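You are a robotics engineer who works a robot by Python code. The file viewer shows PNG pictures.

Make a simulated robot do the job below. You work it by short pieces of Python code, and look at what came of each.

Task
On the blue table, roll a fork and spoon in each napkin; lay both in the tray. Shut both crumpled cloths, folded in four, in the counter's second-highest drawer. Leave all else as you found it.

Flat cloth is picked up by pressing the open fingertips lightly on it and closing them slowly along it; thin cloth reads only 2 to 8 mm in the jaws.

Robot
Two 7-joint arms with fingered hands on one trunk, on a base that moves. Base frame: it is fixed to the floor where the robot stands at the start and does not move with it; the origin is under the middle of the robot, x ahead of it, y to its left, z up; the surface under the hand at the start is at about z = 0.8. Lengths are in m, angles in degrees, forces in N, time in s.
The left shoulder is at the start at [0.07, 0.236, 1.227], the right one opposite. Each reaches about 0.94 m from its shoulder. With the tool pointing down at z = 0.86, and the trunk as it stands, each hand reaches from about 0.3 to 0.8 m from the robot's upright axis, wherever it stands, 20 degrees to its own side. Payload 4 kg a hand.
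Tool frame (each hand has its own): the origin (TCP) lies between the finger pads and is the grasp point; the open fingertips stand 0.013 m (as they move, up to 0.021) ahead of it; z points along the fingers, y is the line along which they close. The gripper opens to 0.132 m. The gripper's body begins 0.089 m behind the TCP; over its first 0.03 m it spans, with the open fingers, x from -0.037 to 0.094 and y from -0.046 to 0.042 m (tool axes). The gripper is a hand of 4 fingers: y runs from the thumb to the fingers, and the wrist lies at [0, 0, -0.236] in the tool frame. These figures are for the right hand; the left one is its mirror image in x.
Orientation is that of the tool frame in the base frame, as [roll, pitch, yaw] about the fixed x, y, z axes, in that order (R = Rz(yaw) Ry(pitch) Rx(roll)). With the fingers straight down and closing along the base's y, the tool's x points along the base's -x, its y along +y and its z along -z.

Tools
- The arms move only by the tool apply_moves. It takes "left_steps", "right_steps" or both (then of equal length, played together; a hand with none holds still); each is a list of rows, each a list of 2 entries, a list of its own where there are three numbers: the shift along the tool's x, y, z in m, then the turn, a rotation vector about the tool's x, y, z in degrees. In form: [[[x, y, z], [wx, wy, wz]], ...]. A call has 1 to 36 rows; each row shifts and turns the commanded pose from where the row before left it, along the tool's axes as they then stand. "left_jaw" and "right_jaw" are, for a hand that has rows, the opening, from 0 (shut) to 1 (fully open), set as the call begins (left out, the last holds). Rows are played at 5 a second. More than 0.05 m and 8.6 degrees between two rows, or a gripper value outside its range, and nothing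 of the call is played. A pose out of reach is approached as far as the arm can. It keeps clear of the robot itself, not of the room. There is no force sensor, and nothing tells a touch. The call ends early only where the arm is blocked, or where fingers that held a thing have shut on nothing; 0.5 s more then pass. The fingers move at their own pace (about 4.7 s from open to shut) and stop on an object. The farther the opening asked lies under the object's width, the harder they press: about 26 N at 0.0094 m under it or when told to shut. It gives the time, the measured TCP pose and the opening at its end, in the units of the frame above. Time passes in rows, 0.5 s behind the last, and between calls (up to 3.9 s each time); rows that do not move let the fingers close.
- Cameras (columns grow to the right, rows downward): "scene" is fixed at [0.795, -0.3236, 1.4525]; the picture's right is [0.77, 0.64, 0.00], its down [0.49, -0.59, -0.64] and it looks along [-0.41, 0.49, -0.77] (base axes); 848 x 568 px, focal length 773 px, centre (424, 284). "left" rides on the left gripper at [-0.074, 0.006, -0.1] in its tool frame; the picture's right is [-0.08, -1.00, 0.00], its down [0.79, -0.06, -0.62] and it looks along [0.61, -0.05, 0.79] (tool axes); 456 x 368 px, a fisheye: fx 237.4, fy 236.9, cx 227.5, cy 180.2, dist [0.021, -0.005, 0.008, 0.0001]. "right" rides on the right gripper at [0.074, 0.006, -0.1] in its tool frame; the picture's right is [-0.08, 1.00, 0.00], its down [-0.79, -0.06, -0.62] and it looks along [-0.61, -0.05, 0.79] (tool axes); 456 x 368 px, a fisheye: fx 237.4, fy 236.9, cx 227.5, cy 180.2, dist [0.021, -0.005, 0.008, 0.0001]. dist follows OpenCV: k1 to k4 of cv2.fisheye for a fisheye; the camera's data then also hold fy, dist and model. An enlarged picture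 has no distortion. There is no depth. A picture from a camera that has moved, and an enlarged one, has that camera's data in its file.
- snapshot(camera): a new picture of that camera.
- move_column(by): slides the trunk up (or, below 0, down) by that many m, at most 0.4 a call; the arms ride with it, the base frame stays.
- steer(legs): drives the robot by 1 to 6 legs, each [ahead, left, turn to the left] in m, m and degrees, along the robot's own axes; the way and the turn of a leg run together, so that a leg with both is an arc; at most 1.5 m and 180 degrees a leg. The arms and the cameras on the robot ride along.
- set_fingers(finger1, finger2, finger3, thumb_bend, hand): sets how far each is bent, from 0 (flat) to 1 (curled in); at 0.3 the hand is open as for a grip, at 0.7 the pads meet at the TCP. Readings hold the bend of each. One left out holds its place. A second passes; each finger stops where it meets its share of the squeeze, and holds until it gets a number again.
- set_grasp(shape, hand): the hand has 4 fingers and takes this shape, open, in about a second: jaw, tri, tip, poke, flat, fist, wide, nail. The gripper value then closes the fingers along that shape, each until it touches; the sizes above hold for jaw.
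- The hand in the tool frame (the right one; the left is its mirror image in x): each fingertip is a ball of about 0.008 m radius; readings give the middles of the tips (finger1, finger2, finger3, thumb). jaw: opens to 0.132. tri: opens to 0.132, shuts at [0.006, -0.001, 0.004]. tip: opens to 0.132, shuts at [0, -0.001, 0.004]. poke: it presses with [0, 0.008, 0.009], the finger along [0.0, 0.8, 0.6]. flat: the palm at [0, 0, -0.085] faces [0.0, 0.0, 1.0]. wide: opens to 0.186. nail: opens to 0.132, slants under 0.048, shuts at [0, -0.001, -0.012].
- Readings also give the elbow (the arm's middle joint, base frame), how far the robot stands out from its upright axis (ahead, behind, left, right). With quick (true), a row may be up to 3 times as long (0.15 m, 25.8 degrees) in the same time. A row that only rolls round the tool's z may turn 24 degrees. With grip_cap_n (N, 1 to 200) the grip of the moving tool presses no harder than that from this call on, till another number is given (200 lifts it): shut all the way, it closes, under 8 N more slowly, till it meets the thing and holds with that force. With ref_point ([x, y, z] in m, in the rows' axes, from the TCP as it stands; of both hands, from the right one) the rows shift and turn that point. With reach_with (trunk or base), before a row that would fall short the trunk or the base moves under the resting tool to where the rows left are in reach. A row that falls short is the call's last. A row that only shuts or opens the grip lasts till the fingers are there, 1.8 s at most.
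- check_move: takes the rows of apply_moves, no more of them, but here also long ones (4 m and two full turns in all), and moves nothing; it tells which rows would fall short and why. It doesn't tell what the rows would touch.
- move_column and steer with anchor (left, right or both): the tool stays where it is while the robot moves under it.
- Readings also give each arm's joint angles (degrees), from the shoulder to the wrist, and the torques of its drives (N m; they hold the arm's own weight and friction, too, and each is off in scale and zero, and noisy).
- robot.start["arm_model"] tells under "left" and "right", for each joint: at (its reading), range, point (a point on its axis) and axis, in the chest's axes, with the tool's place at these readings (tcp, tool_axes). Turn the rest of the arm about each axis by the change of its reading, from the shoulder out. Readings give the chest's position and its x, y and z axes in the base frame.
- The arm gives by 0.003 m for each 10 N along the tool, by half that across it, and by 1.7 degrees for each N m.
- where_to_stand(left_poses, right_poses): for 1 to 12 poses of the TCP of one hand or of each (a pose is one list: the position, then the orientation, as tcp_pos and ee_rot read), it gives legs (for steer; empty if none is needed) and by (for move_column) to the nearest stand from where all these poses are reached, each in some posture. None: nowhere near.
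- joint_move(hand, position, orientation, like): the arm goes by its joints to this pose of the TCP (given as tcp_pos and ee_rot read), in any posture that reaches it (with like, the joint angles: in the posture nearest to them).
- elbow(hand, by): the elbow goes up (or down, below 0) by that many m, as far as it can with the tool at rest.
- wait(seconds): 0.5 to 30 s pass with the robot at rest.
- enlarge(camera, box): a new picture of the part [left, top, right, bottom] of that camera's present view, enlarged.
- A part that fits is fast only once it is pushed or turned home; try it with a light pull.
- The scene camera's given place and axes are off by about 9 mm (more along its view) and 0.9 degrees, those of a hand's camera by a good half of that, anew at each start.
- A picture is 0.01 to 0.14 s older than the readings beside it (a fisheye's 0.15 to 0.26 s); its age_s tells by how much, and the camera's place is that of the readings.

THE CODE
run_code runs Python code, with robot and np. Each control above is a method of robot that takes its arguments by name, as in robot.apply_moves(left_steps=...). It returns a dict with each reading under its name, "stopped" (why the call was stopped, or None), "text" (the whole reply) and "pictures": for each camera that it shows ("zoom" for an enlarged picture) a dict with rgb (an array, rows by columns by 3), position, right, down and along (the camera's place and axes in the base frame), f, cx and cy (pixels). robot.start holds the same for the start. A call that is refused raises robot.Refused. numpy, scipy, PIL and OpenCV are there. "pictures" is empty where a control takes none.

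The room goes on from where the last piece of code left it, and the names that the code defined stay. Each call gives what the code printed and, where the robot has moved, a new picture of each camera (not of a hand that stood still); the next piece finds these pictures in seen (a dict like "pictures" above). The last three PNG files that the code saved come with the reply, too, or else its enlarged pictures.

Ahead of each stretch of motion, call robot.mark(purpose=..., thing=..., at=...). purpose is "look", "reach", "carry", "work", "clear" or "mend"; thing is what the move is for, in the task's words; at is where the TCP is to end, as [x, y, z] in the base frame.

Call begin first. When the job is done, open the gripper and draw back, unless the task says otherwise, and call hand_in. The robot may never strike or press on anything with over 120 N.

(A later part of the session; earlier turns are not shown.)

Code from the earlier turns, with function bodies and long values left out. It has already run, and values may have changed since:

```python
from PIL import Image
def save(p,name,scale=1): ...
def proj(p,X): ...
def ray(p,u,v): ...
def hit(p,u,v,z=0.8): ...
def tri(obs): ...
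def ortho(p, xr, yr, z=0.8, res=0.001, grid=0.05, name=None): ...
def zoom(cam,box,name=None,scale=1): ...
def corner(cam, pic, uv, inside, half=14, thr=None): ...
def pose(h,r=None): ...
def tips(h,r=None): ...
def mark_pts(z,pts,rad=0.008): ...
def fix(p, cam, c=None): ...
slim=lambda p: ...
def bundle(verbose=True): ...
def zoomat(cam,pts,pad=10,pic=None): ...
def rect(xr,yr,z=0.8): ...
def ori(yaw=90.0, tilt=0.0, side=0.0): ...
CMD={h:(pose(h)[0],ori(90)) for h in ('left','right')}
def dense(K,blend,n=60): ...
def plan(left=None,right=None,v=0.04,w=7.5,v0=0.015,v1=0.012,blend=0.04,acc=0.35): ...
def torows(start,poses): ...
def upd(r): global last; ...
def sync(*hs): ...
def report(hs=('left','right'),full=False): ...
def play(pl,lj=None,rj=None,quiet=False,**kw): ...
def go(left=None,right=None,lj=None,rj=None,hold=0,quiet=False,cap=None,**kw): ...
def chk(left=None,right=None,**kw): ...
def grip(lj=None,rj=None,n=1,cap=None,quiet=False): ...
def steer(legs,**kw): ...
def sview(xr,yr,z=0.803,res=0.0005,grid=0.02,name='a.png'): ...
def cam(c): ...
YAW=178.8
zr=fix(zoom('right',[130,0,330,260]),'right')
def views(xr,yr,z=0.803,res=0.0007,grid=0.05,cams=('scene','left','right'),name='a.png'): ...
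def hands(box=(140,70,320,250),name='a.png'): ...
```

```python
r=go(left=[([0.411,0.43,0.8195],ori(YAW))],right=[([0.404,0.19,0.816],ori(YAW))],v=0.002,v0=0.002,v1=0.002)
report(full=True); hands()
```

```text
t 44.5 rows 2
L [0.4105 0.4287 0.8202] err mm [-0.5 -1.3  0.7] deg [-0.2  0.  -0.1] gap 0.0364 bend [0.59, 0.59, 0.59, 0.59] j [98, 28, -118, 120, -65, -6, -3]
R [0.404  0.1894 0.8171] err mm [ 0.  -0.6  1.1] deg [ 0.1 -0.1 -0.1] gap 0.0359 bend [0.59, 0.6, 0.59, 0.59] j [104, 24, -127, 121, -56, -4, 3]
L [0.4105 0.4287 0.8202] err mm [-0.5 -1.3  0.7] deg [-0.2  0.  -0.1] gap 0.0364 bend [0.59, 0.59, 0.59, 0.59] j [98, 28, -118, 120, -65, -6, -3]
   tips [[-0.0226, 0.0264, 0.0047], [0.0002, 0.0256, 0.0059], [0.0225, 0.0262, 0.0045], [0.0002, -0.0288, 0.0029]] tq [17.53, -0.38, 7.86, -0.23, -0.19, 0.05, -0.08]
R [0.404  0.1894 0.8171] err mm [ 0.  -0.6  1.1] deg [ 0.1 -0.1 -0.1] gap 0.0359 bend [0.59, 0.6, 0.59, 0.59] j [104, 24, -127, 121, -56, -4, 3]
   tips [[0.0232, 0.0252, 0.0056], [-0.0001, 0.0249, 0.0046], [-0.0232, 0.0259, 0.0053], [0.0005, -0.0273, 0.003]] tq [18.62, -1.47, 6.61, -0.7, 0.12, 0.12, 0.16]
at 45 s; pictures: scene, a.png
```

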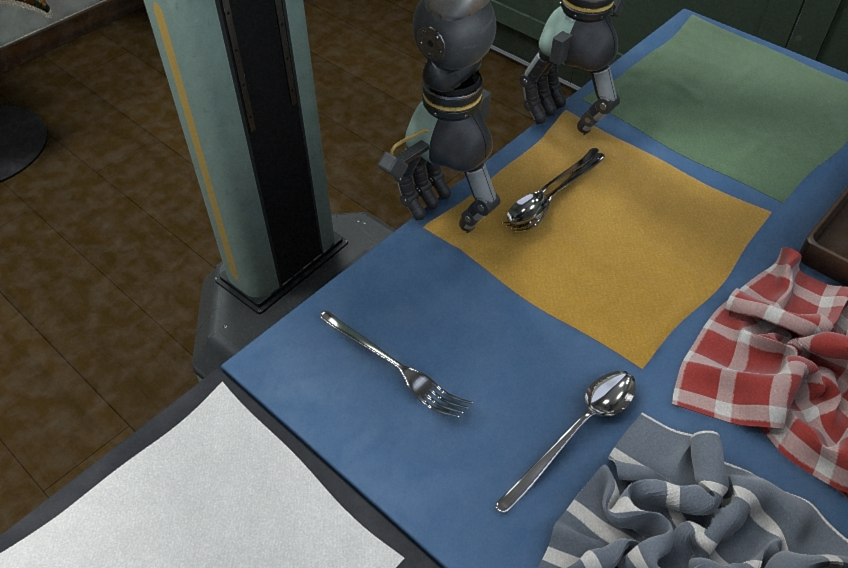

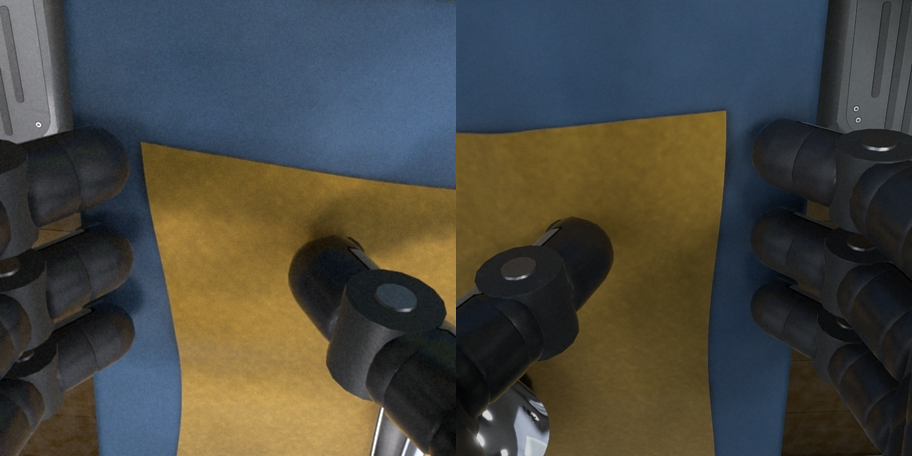

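```python
robot.mark(purpose='work',thing='yellow napkin',at=[0.416,0.19,0.816])
def scoop(dL,dR,n=7,hold=2,cap=15,zl=None,zr=None):
    pl={}
    for h,d,z in (('left',dL,zl),('right',dR,zr)):
        if d is None: continue
        p,R=CMD[h]; p=p.copy()
        if z is not None: p[2]=z
        pl[h]=[(p+np.array(d)*min(1,i/(n-1)),R) for i in range(n+hold)]
    play(pl,0 if 'left' in pl else None,0 if 'right' in pl else None,quiet=True,grip_cap_n=cap); report(tuple(pl),True)
scoop([0.012,0,0],[0.012,0,0],zl=0.8185,zr=0.8155); hands()
```

```text
L [0.4214 0.4276 0.8214] err mm [-1.6 -2.4  2.9] deg [-0.3  0.2 -0.2] gap 0.0 bend [0.76, 0.7, 0.74, 0.7] j [98, 28, -118, 117, -65, -5, -5]
   tips [[-0.0231, -0.0064, 0.0026], [-0.0008, 0.0065, 0.0065], [0.023, -0.0019, 0.0027], [0.0, -0.008, 0.0032]] tq [16.68, -0.25, 6.37, -0.99, -0.39, -0.71, -0.07]
R [0.4139 0.1903 0.8178] err mm [-2.1  0.3  2.3] deg [0.  0.2 0.1] gap 0.0 bend [0.76, 0.7, 0.75, 0.7] j [104, 24, -127, 119, -57, -3, 1]
   tips [[0.0223, -0.0065, 0.002], [0.0003, 0.0069, 0.0061], [-0.0233, -0.0052, 0.003], [-0.0005, -0.0102, 0.004]] tq [18.42, -0.1, 4.83, -1.53, -0.62, -0.57, 0.16]
at 49 s; pictures: scene, right, left, a.png
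```

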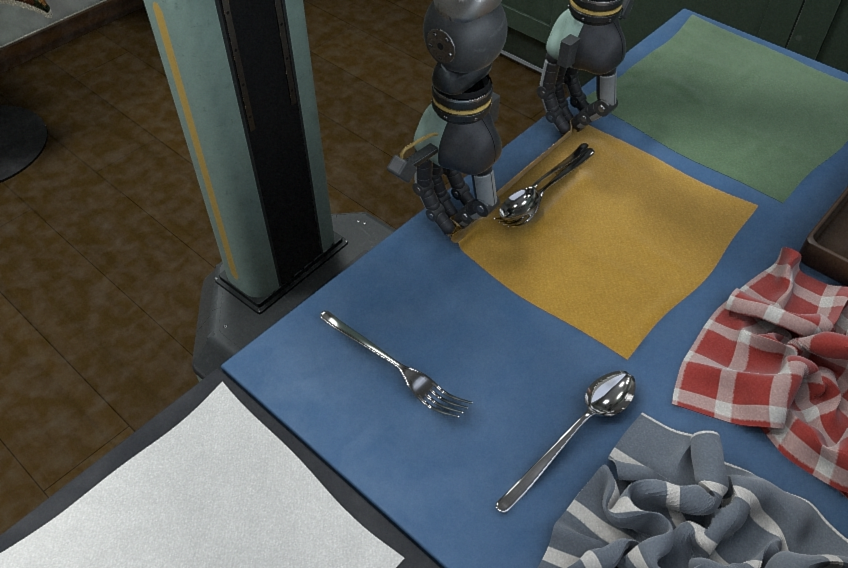

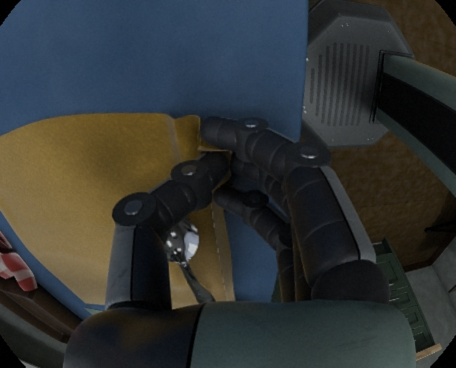

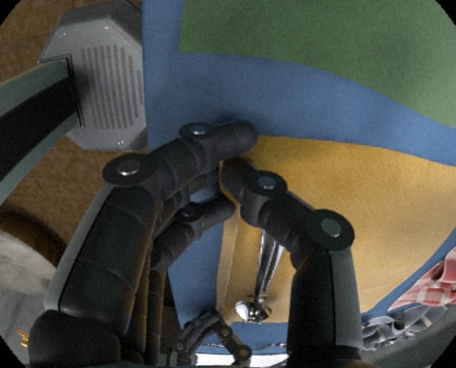

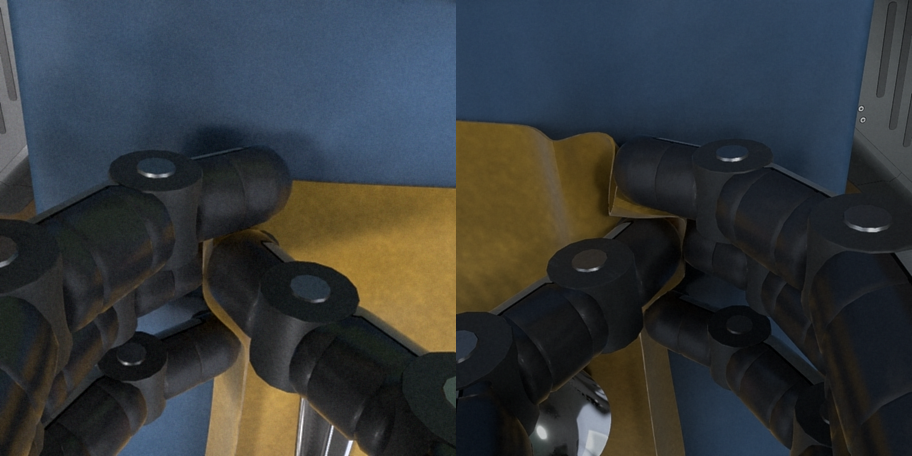

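```python
r=go(left=[([0.428,0.43,0.858],ori(YAW,-8))],right=[([0.422,0.19,0.856],ori(YAW,-8))],v=0.01,v0=0.006,v1=0.008)
hands((120,60,340,330)); zs=zoomat('scene',rect((0.36,0.56),(0.13,0.5)),20); save(zs,'b.png')
```

```text
t 50.1 rows 5
L [0.4277 0.4276 0.8586] err mm [-0.3 -2.4  0.6] deg [-0.1 -0.3 -0.1] gap 0.0 bend [0.76, 0.69, 0.74, 0.71] j [101, 28, -115, 113, -69, 9, -8]
R [0.4219 0.19   0.8566] err mm [-0.1  0.   0.6] deg [-0.2 -0.1  0.1] gap 0.0 bend [0.76, 0.7, 0.75, 0.7] j [107, 24, -124, 114, -60, 12, -3]
at 51 s; pictures: scene, right, left, a.png, b.png
```

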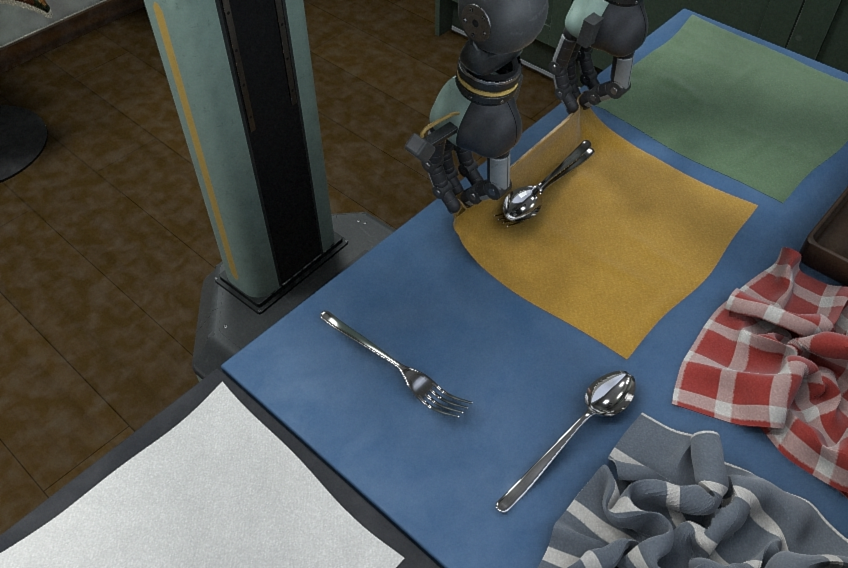

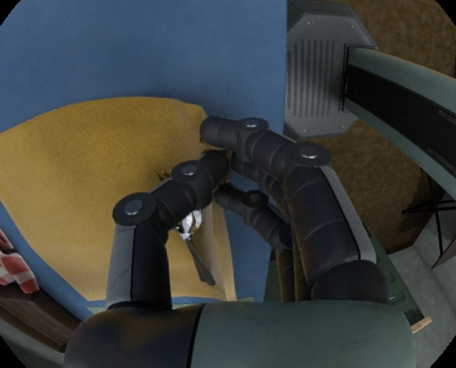

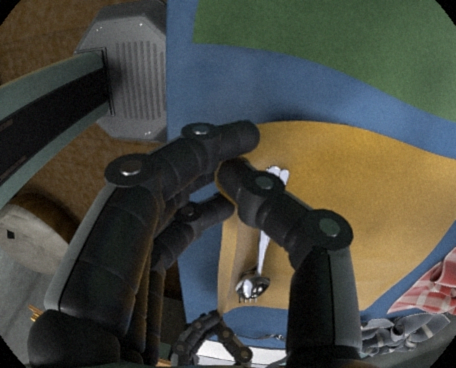

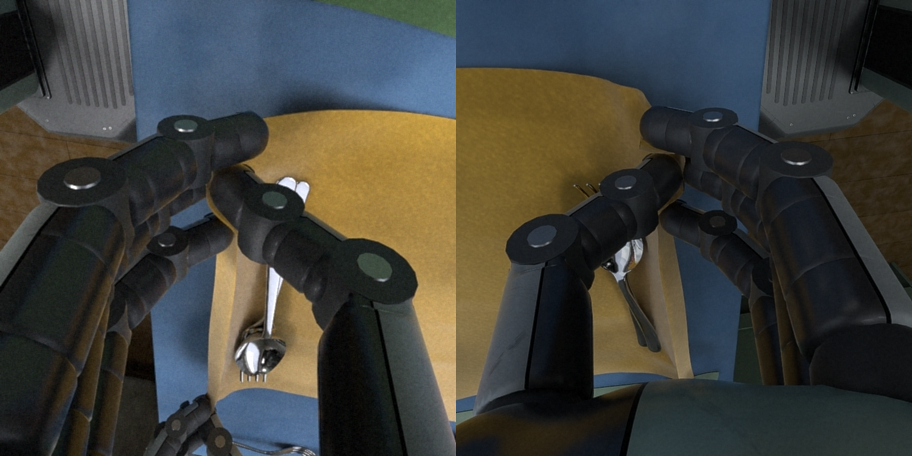

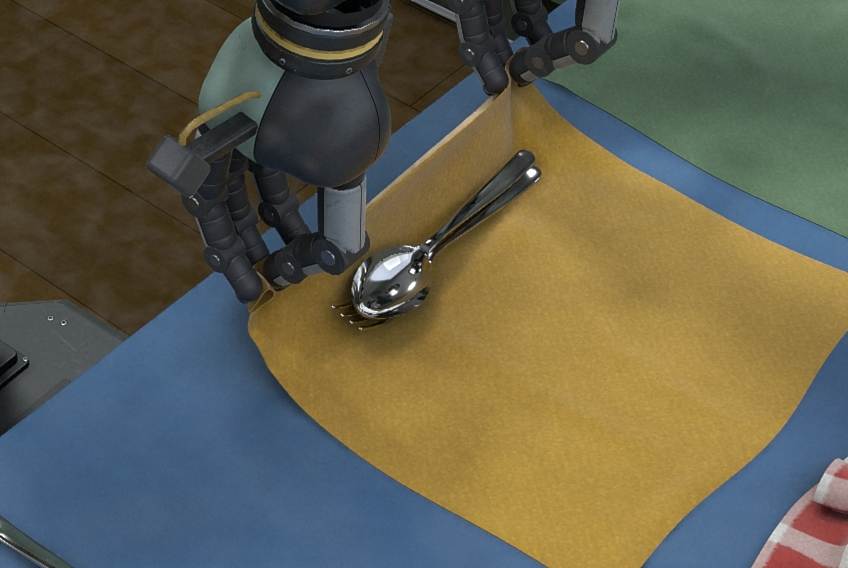

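```python
r=go(left=[([0.47,0.43,0.864],ori(YAW,-18)),([0.512,0.43,0.842],ori(YAW,-25))],right=[([0.465,0.19,0.862],ori(YAW,-18)),([0.507,0.19,0.84],ori(YAW,-25))],v=0.014,v0=0.008,v1=0.006)
hands((120,60,340,330)); zs=zoomat('scene',rect((0.38,0.58),(0.13,0.5)),20); save(zs,'b.png')
```

```text
t 52.6 rows 8
L [0.5122 0.428  0.8426] err mm [ 0.2 -2.   0.6] deg [-0.1  0.   0.1] gap 0.0 bend [0.76, 0.68, 0.74, 0.71] j [99, 9, -128, 70, -72, 41, -35]
R [0.5072 0.1902 0.8406] err mm [0.2 0.2 0.6] deg [0.1 0.2 0. ] gap 0.0 bend [0.76, 0.7, 0.75, 0.7] j [100, 10, -130, 73, -68, 43, -30]
at 53 s; pictures: scene, right, left, a.png, b.png
```

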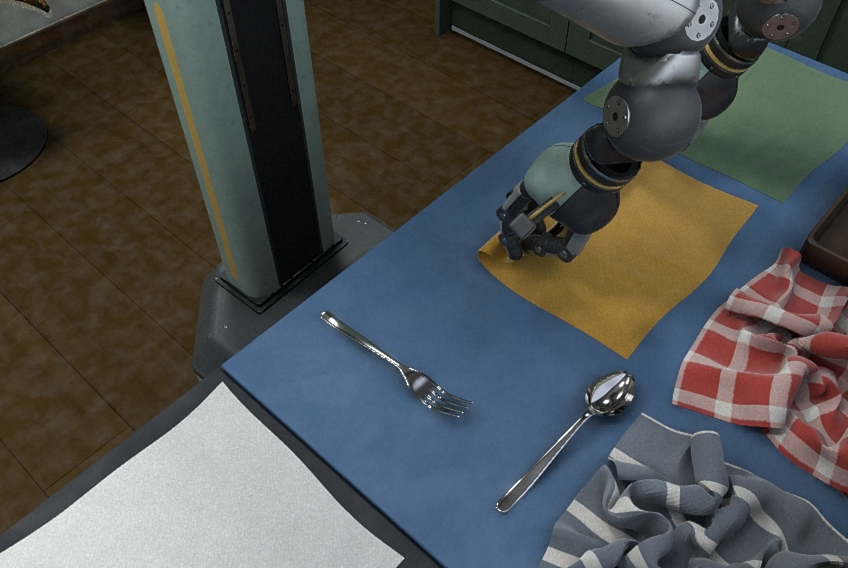

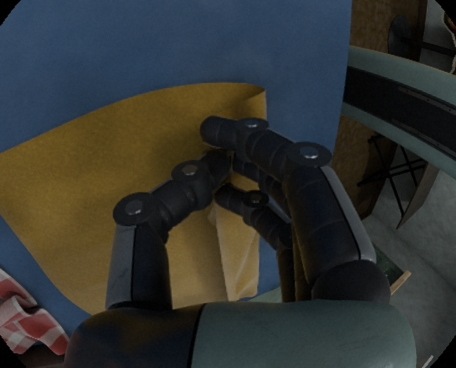

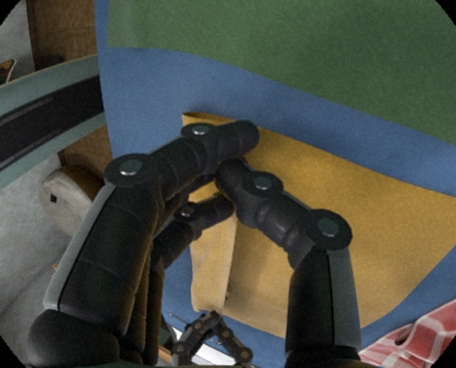

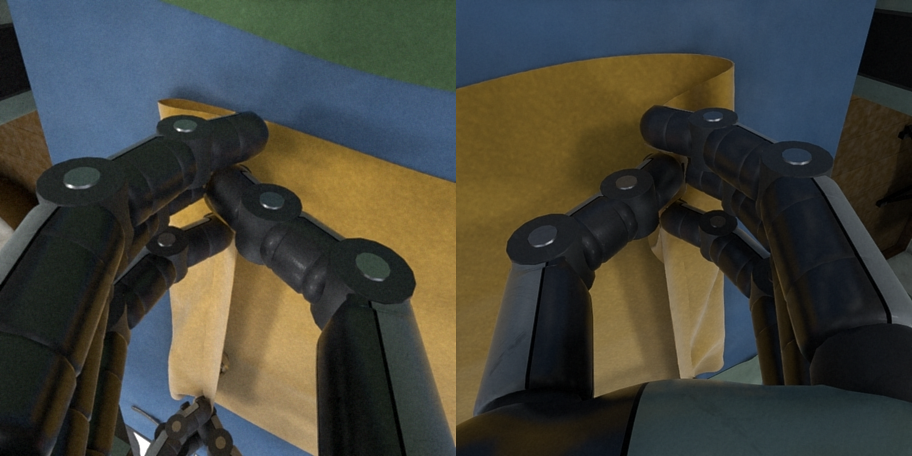

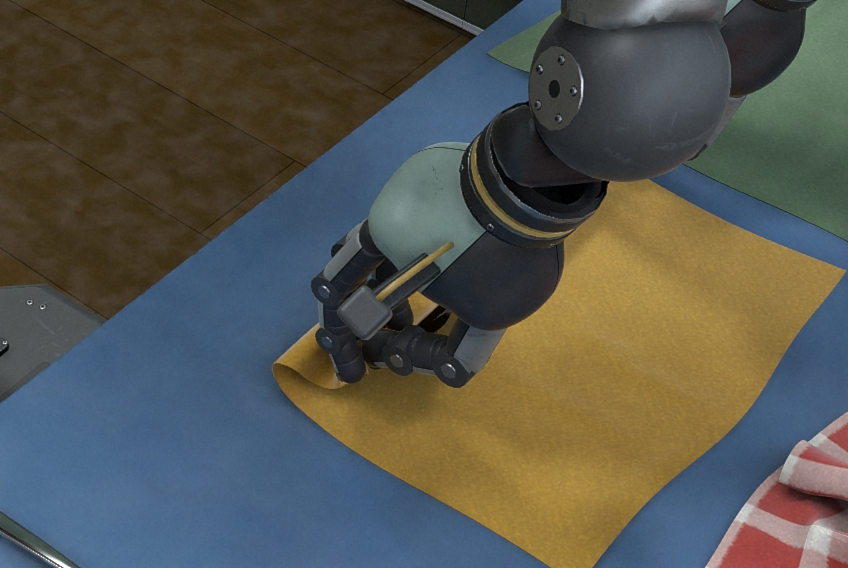

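```python
go(left=[([0.521,0.43,0.834],ori(YAW,-22))],right=[([0.516,0.19,0.832],ori(YAW,-22))],v=0.007,v0=0.007,v1=0.006,quiet=True)
robot.mark(purpose='clear',thing='yellow napkin',at=[0.56,0.19,0.88])
grip(0.17,0.17,n=3,quiet=True)
r=go(left=[([0.535,0.43,0.87],ori(YAW,-12)),([0.60,0.43,0.885],ori(YAW,0))],right=[([0.53,0.19,0.868],ori(YAW,-12)),([0.60,0.19,0.885],ori(YAW,0))],lj=0.27,rj=0.27,v=0.02,v0=0.008,v1=0.01)
zs=zoomat('scene',rect((0.38,0.58),(0.13,0.5)),20); save(zs,'b.png'); views((0.38,0.74),(0.12,0.5))
```

```text
t 56.8 rows 7
L [0.6001 0.428  0.8859] err mm [ 0.1 -2.   0.9] deg [ 0.3  0.1 -0.2] gap 0.0338 bend [0.59, 0.59, 0.59, 0.6] j [106, 16, -122, 81, -65, 18, -27]
R [0.6001 0.1886 0.8853] err mm [ 0.1 -1.4  0.3] deg [0.2 0.2 0.2] gap 0.0356 bend [0.59, 0.59, 0.59, 0.59] j [107, 16, -125, 82, -62, 20, -23]
at 57 s; pictures: scene, right, left, b.png, a.png
```

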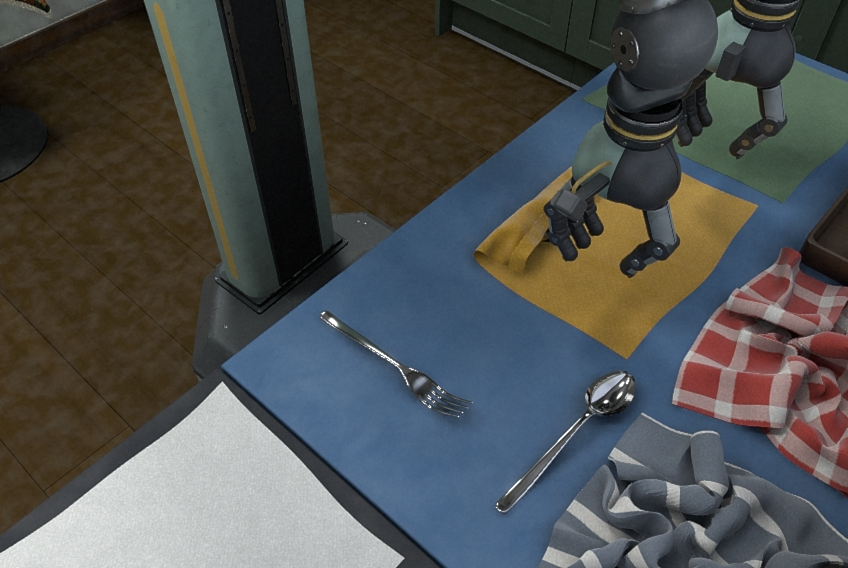

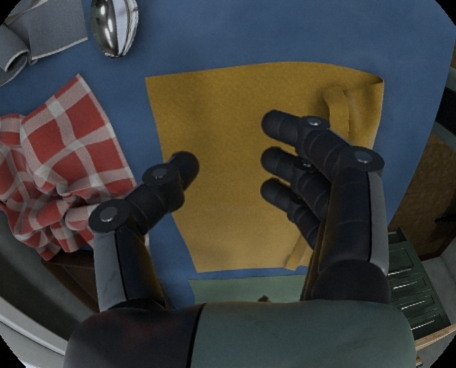

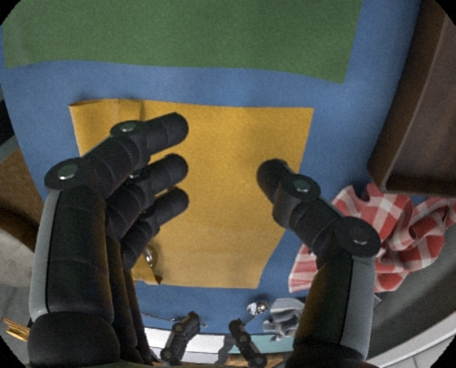

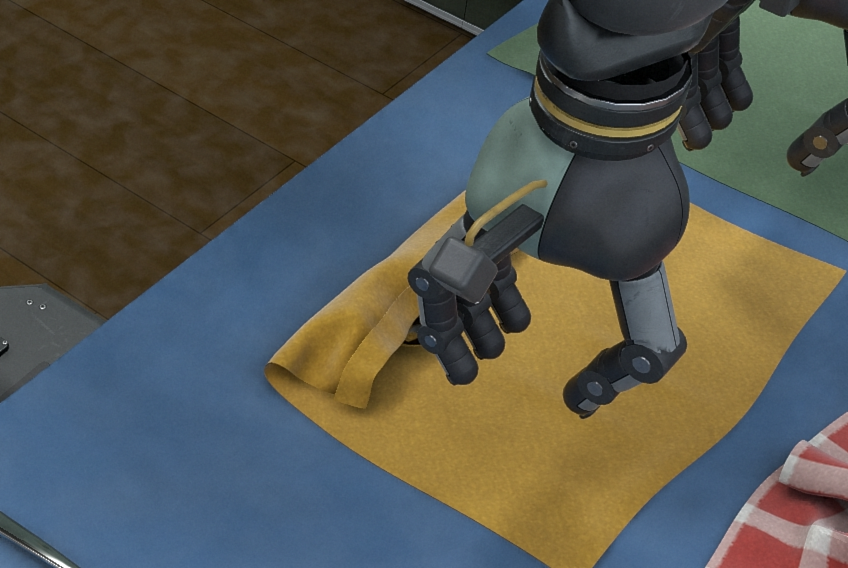

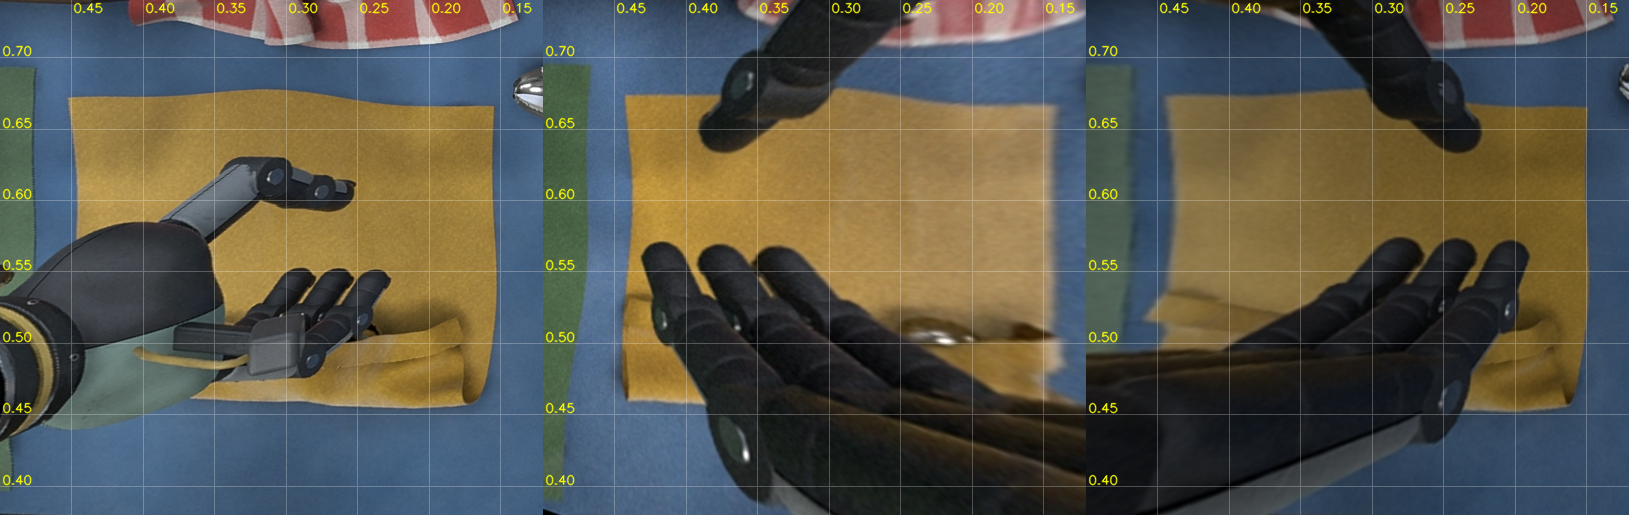

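```python
zl=zoomat('left',rect((0.45,0.55),(0.15,0.46)),8); zr=zoomat('right',rect((0.45,0.55),(0.15,0.46)),8)
Image.fromarray(np.hstack([zl['rgb'],zr['rgb']])).resize((1368,684)).save('a.png')
zl=zoomat('left',rect((0.48,0.53),(0.17,0.30),0.82),8);save(zl,'b.png',1.5)
```

```text
at 57 s; pictures: a.png, b.png
```

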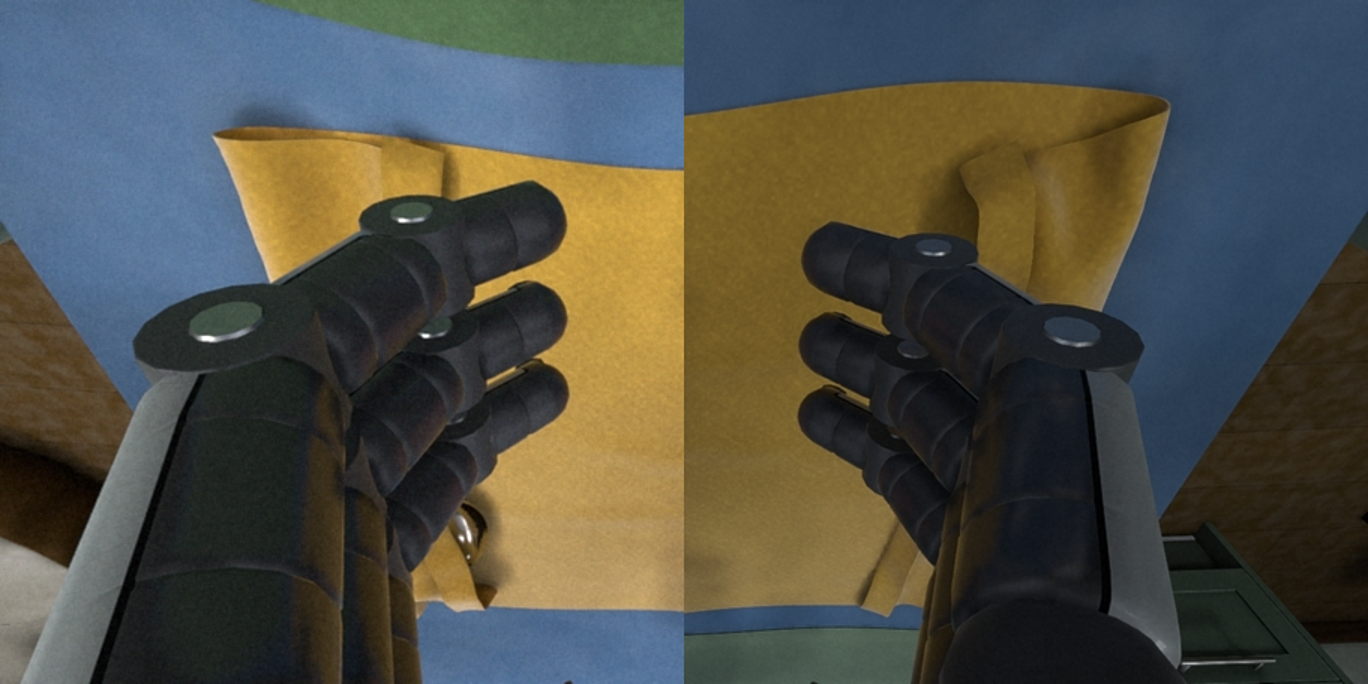

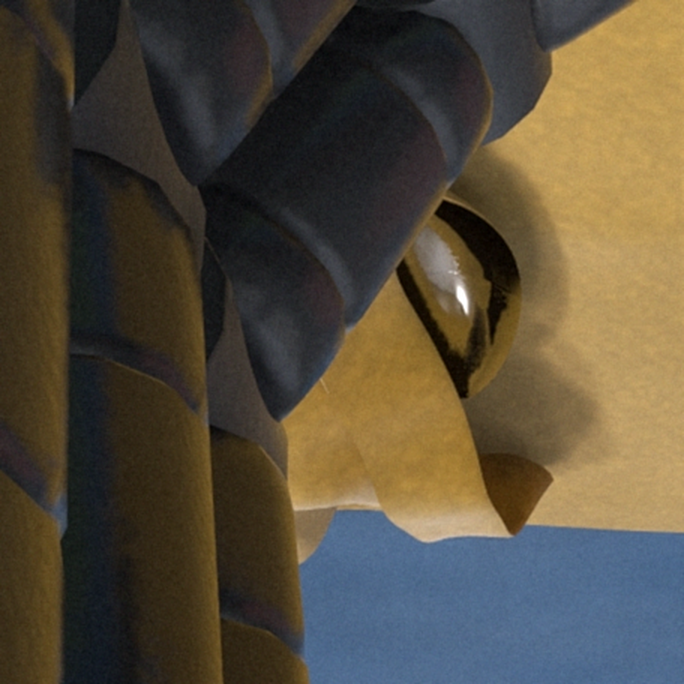

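```python
robot.mark(purpose='reach',thing='yellow napkin',at=[0.65,0.187,0.816])
r=go(left=[([0.655,0.424,0.85],ori(YAW)),([0.655,0.424,0.8195],ori(YAW))],right=[([0.649,0.187,0.85],ori(YAW)),([0.649,0.187,0.8165],ori(YAW))],v=0.02,v0=0.012,v1=0.003,blend=0.02)
report(full=True); hands()
```

```text
t 58.9 rows 9
L [0.655  0.4224 0.8223] err mm [ 0.  -1.6  2.8] deg [ 0.1 -0.  -0. ] gap 0.0343 bend [0.59, 0.59, 0.59, 0.6] j [96, 7, -126, 58, -62, 22, -37]
R [0.6486 0.1868 0.8181] err mm [-0.4 -0.2  1.6] deg [0.2 0.1 0.2] gap 0.0359 bend [0.59, 0.59, 0.59, 0.59] j [97, 9, -127, 61, -60, 22, -32]
L [0.655  0.4224 0.8223] err mm [ 0.  -1.6  2.8] deg [ 0.1 -0.  -0. ] gap 0.0343 bend [0.59, 0.59, 0.59, 0.6] j [96, 7, -126, 58, -62, 22, -37]
   tips [[-0.0233, 0.0253, 0.0055], [0.0003, 0.0255, 0.0045], [0.0226, 0.0259, 0.0053], [0.0004, -0.0263, 0.0044]] tq [21.57, -0.66, 5.72, -3.09, 0.1, 0.18, -0.06]
R [0.6486 0.1868 0.8181] err mm [-0.4 -0.2  1.6] deg [0.2 0.1 0.2] gap 0.0359 bend [0.59, 0.59, 0.59, 0.59] j [97, 9, -127, 61, -60, 22, -32]
   tips [[0.0233, 0.026, 0.005], [0.0, 0.0266, 0.0052], [-0.023, 0.0256, 0.0051], [-0.0003, -0.0267, 0.0041]] tq [24.63, -1.11, 4.98, -3.4, -0.17, 0.15, 0.1]
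at 59 s; pictures: scene, right, left, a.png
```

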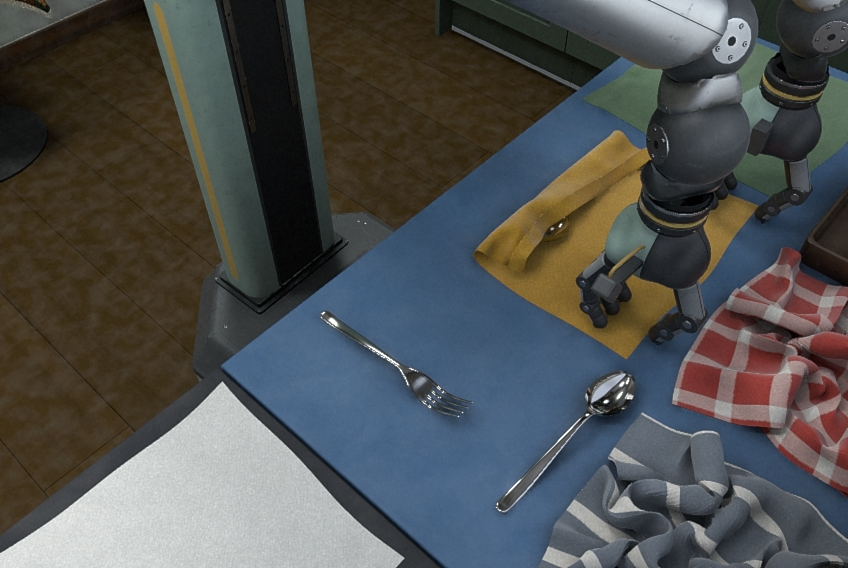

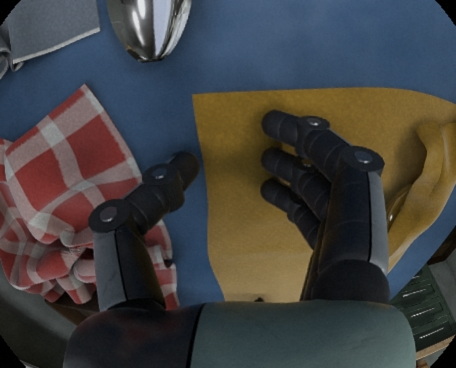

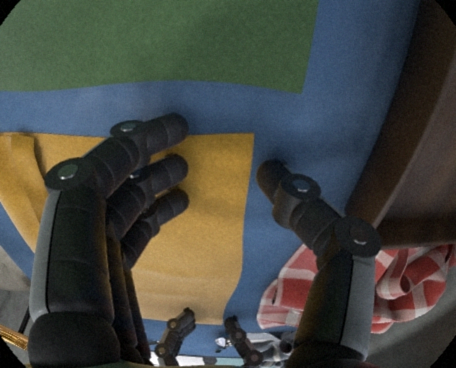

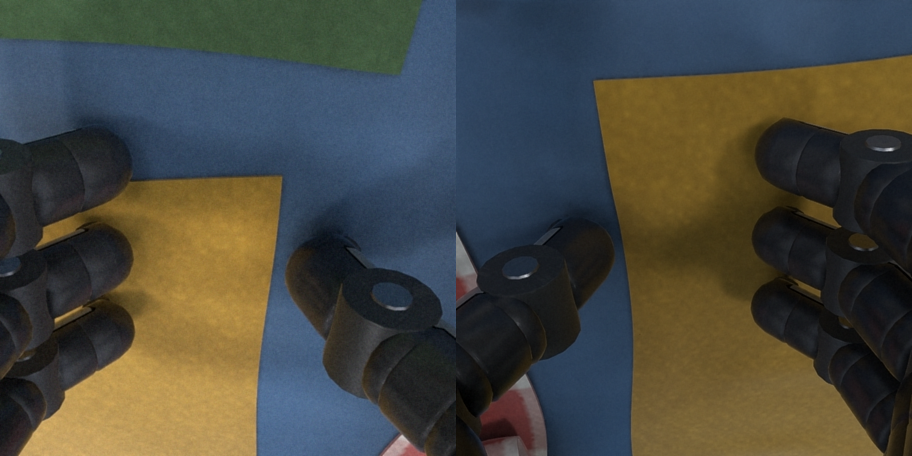

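```python
robot.mark(purpose='work',thing='yellow napkin',at=[0.637,0.187,0.8165])
pl={}
for h,z in (('left',0.8207),('right',0.8168)):
    p=CMD[h][0].copy(); p[2]=z
    pl[h]=[(p+np.array([-0.014,0,0])*min(1,(i+1)/6),ori(YAW,-2)) for i in range(9)]
play(pl,0,0,quiet=True,grip_cap_n=15); report(full=True)
a=np.hstack([zoom(c,(140,70,320,250))['rgb'] for c in ('left','right')]); Image.fromarray(a).save('a.png')
```

```text
L [0.6423 0.4214 0.824 ] err mm [ 1.3 -2.6  3.3] deg [-0.1 -0.3 -0.1] gap 0.0 bend [0.72, 0.71, 0.73, 0.7] j [96, 8, -125, 60, -63, 23, -36]
   tips [[-0.0231, 0.0008, 0.0059], [-0.0006, 0.0047, 0.0079], [0.023, 0.0, 0.0047], [-0.0006, -0.0071, 0.0053]] tq [20.11, -0.5, 4.7, -1.6, -0.49, 0.26, -0.09]
R [0.6368 0.1859 0.8191] err mm [ 1.8 -1.1  2.3] deg [-0.  -0.3  0.1] gap 0.0 bend [0.72, 0.71, 0.72, 0.7] j [95, 10, -124, 62, -64, 21, -34]
   tips [[0.0235, 0.0043, 0.005], [0.0004, 0.0052, 0.0063], [-0.0227, 0.0012, 0.005], [-0.0002, -0.0091, 0.0034]] tq [22.75, -0.89, 5.09, -1.72, -0.32, 0.45, 0.16]
at 62 s; pictures: scene, right, left, a.png
```

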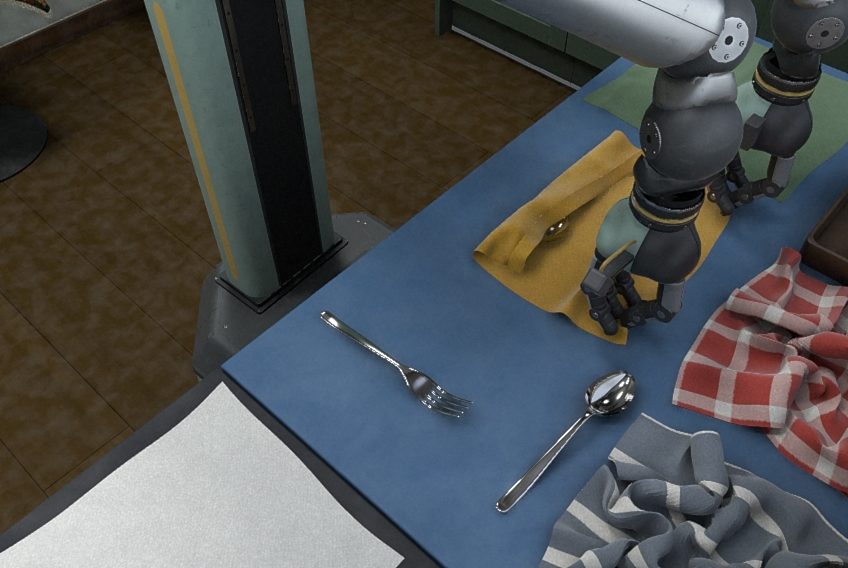

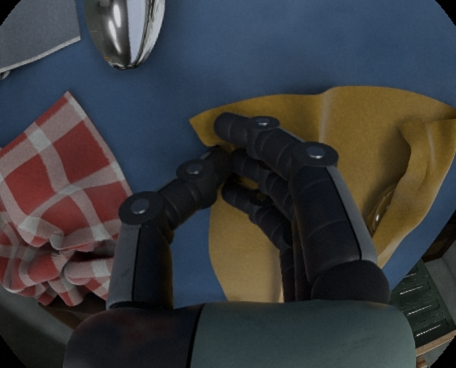

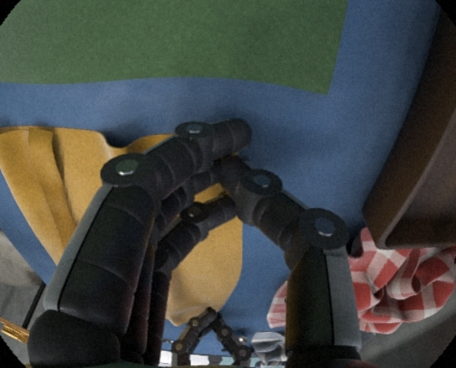

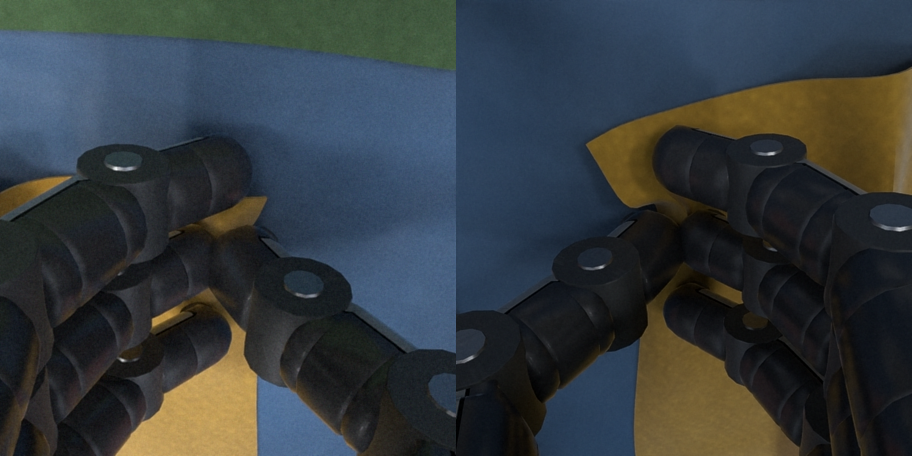

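```python
r=go(left=[([0.632,0.423,0.85],ori(YAW,3))],right=[([0.626,0.187,0.847],ori(YAW,3))],v=0.008,v0=0.006,v1=0.008)
hands(); zs=zoomat('scene',rect((0.5,0.7),(0.13,0.5)),20); save(zs,'b.png')
```

```text
t 63.5 rows 5
L [0.6319 0.4207 0.8511] err mm [-0.1 -2.3  1.1] deg [-0.  -0.  -0.2] gap 0.0 bend [0.72, 0.7, 0.72, 0.7] j [100, 14, -121, 73, -63, 15, -30]
R [0.6252 0.1859 0.8475] err mm [-0.8 -1.1  0.5] deg [ 0.2 -0.   0.3] gap 0.0 bend [0.72, 0.69, 0.72, 0.7] j [99, 16, -120, 75, -63, 13, -28]
at 65 s; pictures: scene, right, left, a.png, b.png
```

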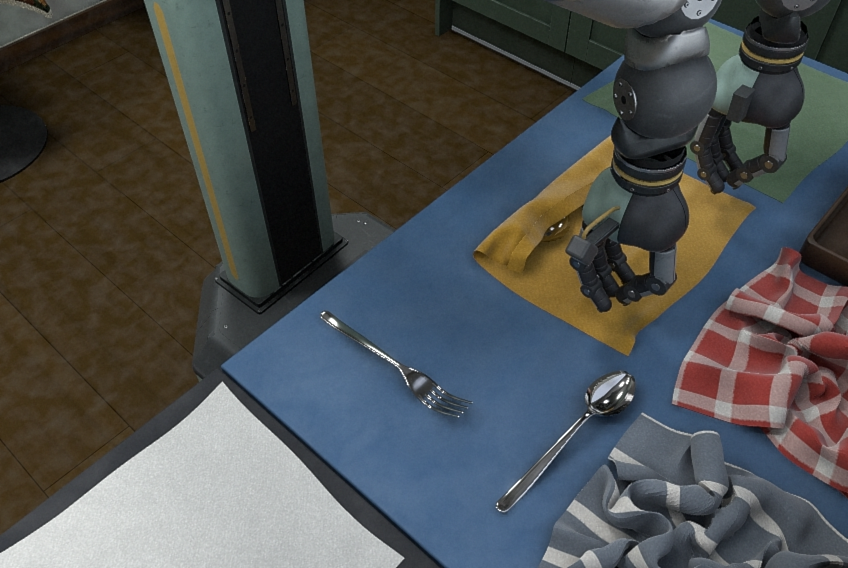

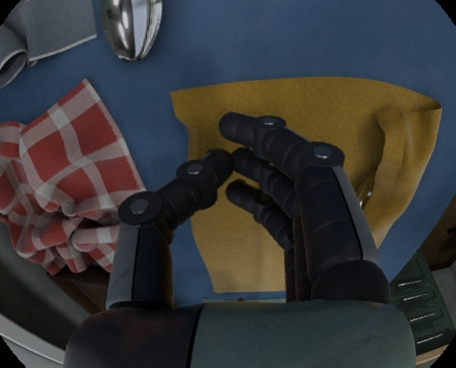

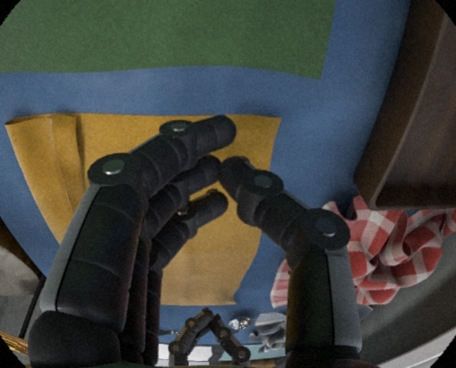

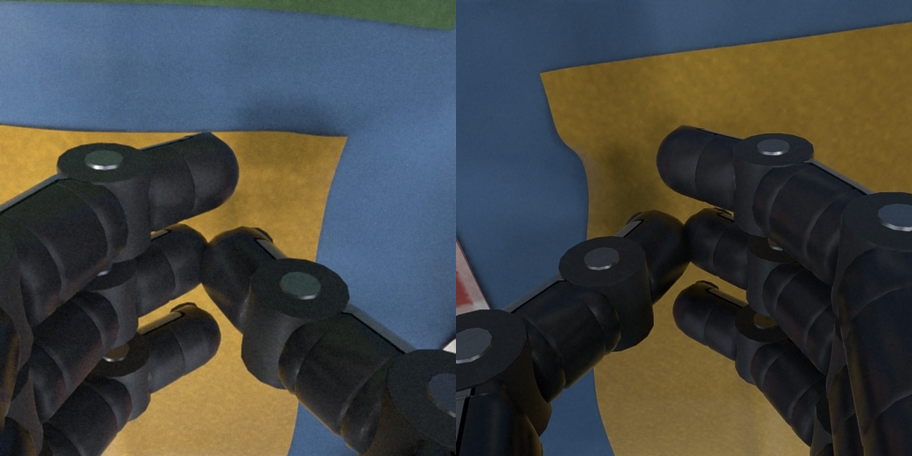

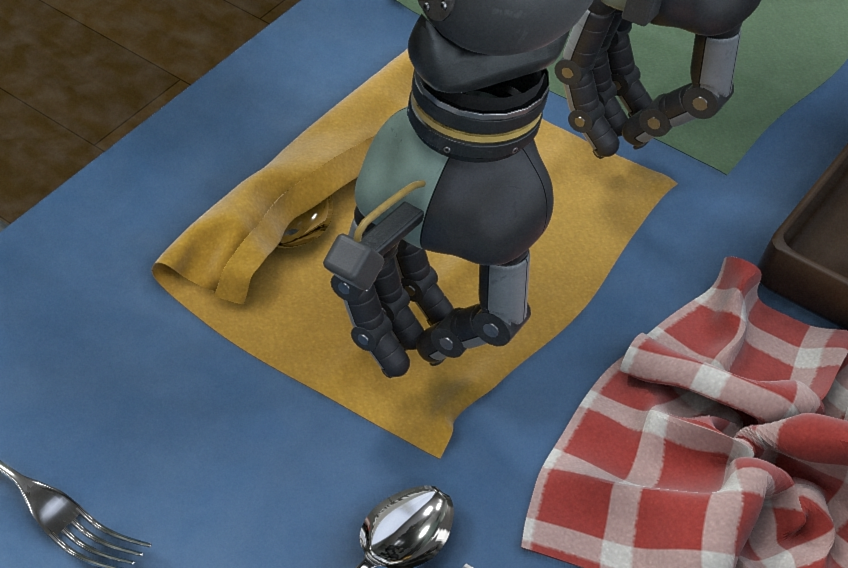

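```python
robot.mark(purpose='mend',thing='yellow napkin',at=[0.642,0.19,0.8155])
r=go(left=[([0.647,0.419,0.838],ori(YAW)),([0.647,0.419,0.8193],ori(YAW))],right=[([0.642,0.191,0.835],ori(YAW)),([0.642,0.191,0.8153],ori(YAW))],lj=0.38,rj=0.38,v=0.004,v0=0.004,v1=0.003,blend=0.008)
report(full=True); hands((120,60,340,270))
```

```text
t 67.3 rows 10
L [0.6468 0.4168 0.822 ] err mm [-0.2 -2.2  2.7] deg [-0.1  0.1 -0.2] gap 0.0502 bend [0.55, 0.55, 0.55, 0.55] j [95, 8, -124, 60, -63, 21, -36]
R [0.6418 0.1903 0.818 ] err mm [-0.2 -0.7  2.7] deg [-0.  -0.1 -0.2] gap 0.0497 bend [0.55, 0.55, 0.55, 0.55] j [95, 10, -123, 62, -63, 19, -33]
L [0.6468 0.4168 0.822 ] err mm [-0.2 -2.2  2.7] deg [-0.1  0.1 -0.2] gap 0.0502 bend [0.55, 0.55, 0.55, 0.55] j [95, 8, -124, 60, -63, 21, -36]
   tips [[-0.0224, 0.0335, 0.0044], [0.0002, 0.0324, 0.0053], [0.0235, 0.0323, 0.005], [0.0001, -0.0352, 0.0032]] tq [21.69, -0.01, 5.03, -3.26, -0.28, -0.23, -0.11]
R [0.6418 0.1903 0.818 ] err mm [-0.2 -0.7  2.7] deg [-0.  -0.1 -0.2] gap 0.0497 bend [0.55, 0.55, 0.55, 0.55] j [95, 10, -123, 62, -63, 19, -33]
   tips [[0.023, 0.0328, 0.0044], [-0.0006, 0.033, 0.0056], [-0.0238, 0.0327, 0.0049], [0.0, -0.0347, 0.0039]] tq [23.56, -0.58, 4.96, -3.23, -0.16, -0.15, 0.08]
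at 67 s; pictures: scene, right, left, a.png
```

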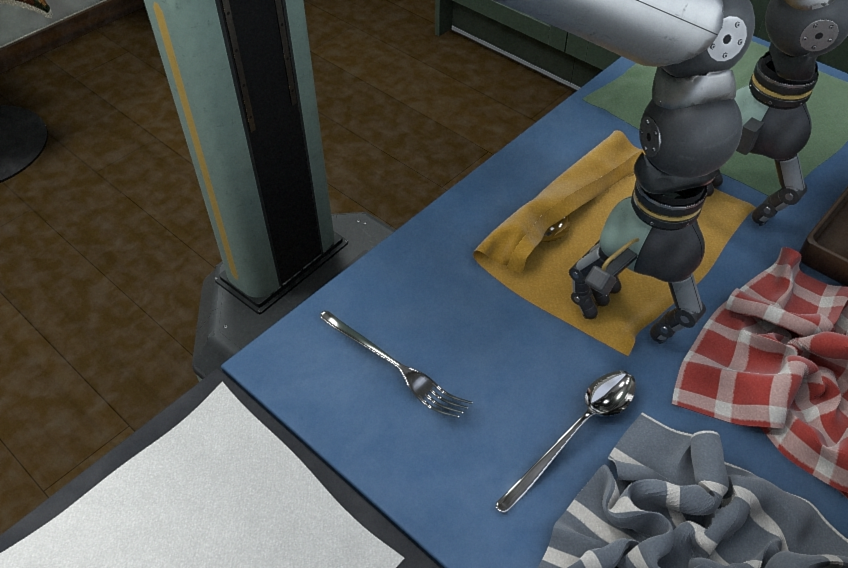

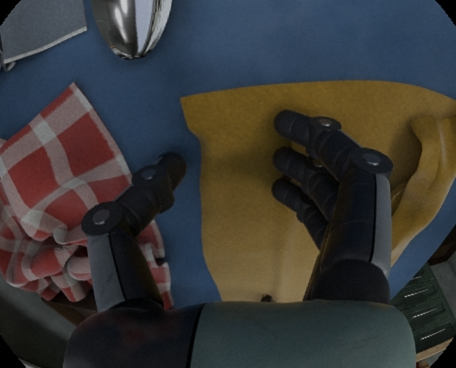

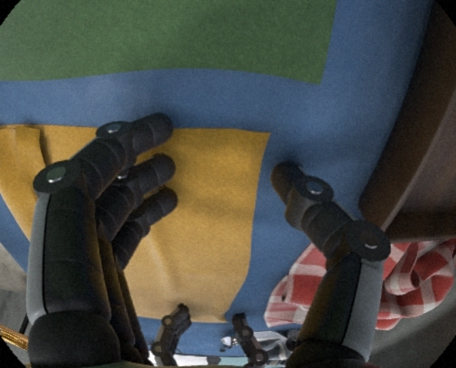

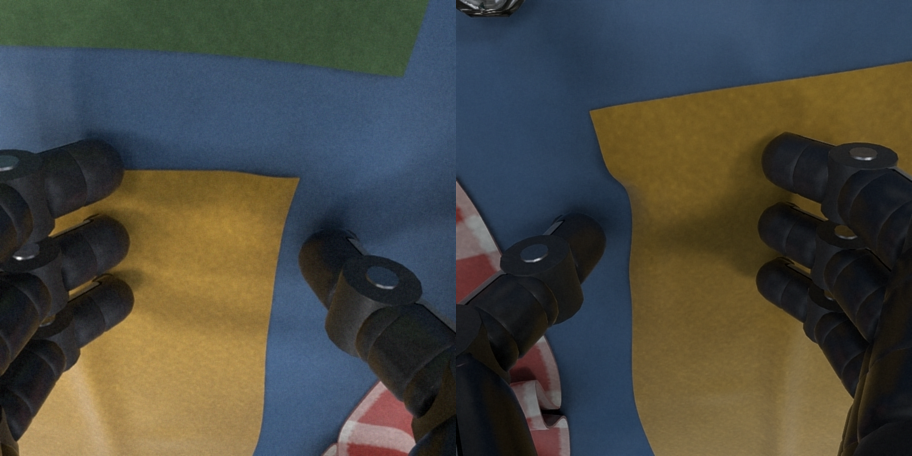

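```python
grip(0.2,0.2,n=4,cap=7,quiet=True); report(full=True); hands((140,70,320,250))
```

```text
L [0.6467 0.4169 0.8214] err mm [-0.3 -2.1  2.1] deg [ 0.  -0.  -0.2] gap 0.0229 bend [0.64, 0.64, 0.64, 0.64] j [95, 8, -124, 60, -63, 21, -36]
   tips [[-0.0234, 0.0181, 0.0054], [-0.0006, 0.0196, 0.0044], [0.0235, 0.0179, 0.0043], [-0.0002, -0.0183, 0.0019]] tq [22.82, 0.26, 6.24, -2.93, 0.03, -0.18, -0.05]
R [0.6417 0.19   0.8173] err mm [-0.3 -1.   2. ] deg [-0.1 -0.1 -0.2] gap 0.0244 bend [0.64, 0.64, 0.64, 0.64] j [95, 10, -123, 62, -63, 18, -33]
   tips [[0.0227, 0.0189, 0.0039], [-0.0006, 0.0184, 0.0039], [-0.0232, 0.0184, 0.003], [0.0008, -0.0161, 0.0014]] tq [24.54, -0.76, 5.4, -3.24, 0.1, -0.03, 0.12]
at 69 s; pictures: scene, right, left, a.png
```

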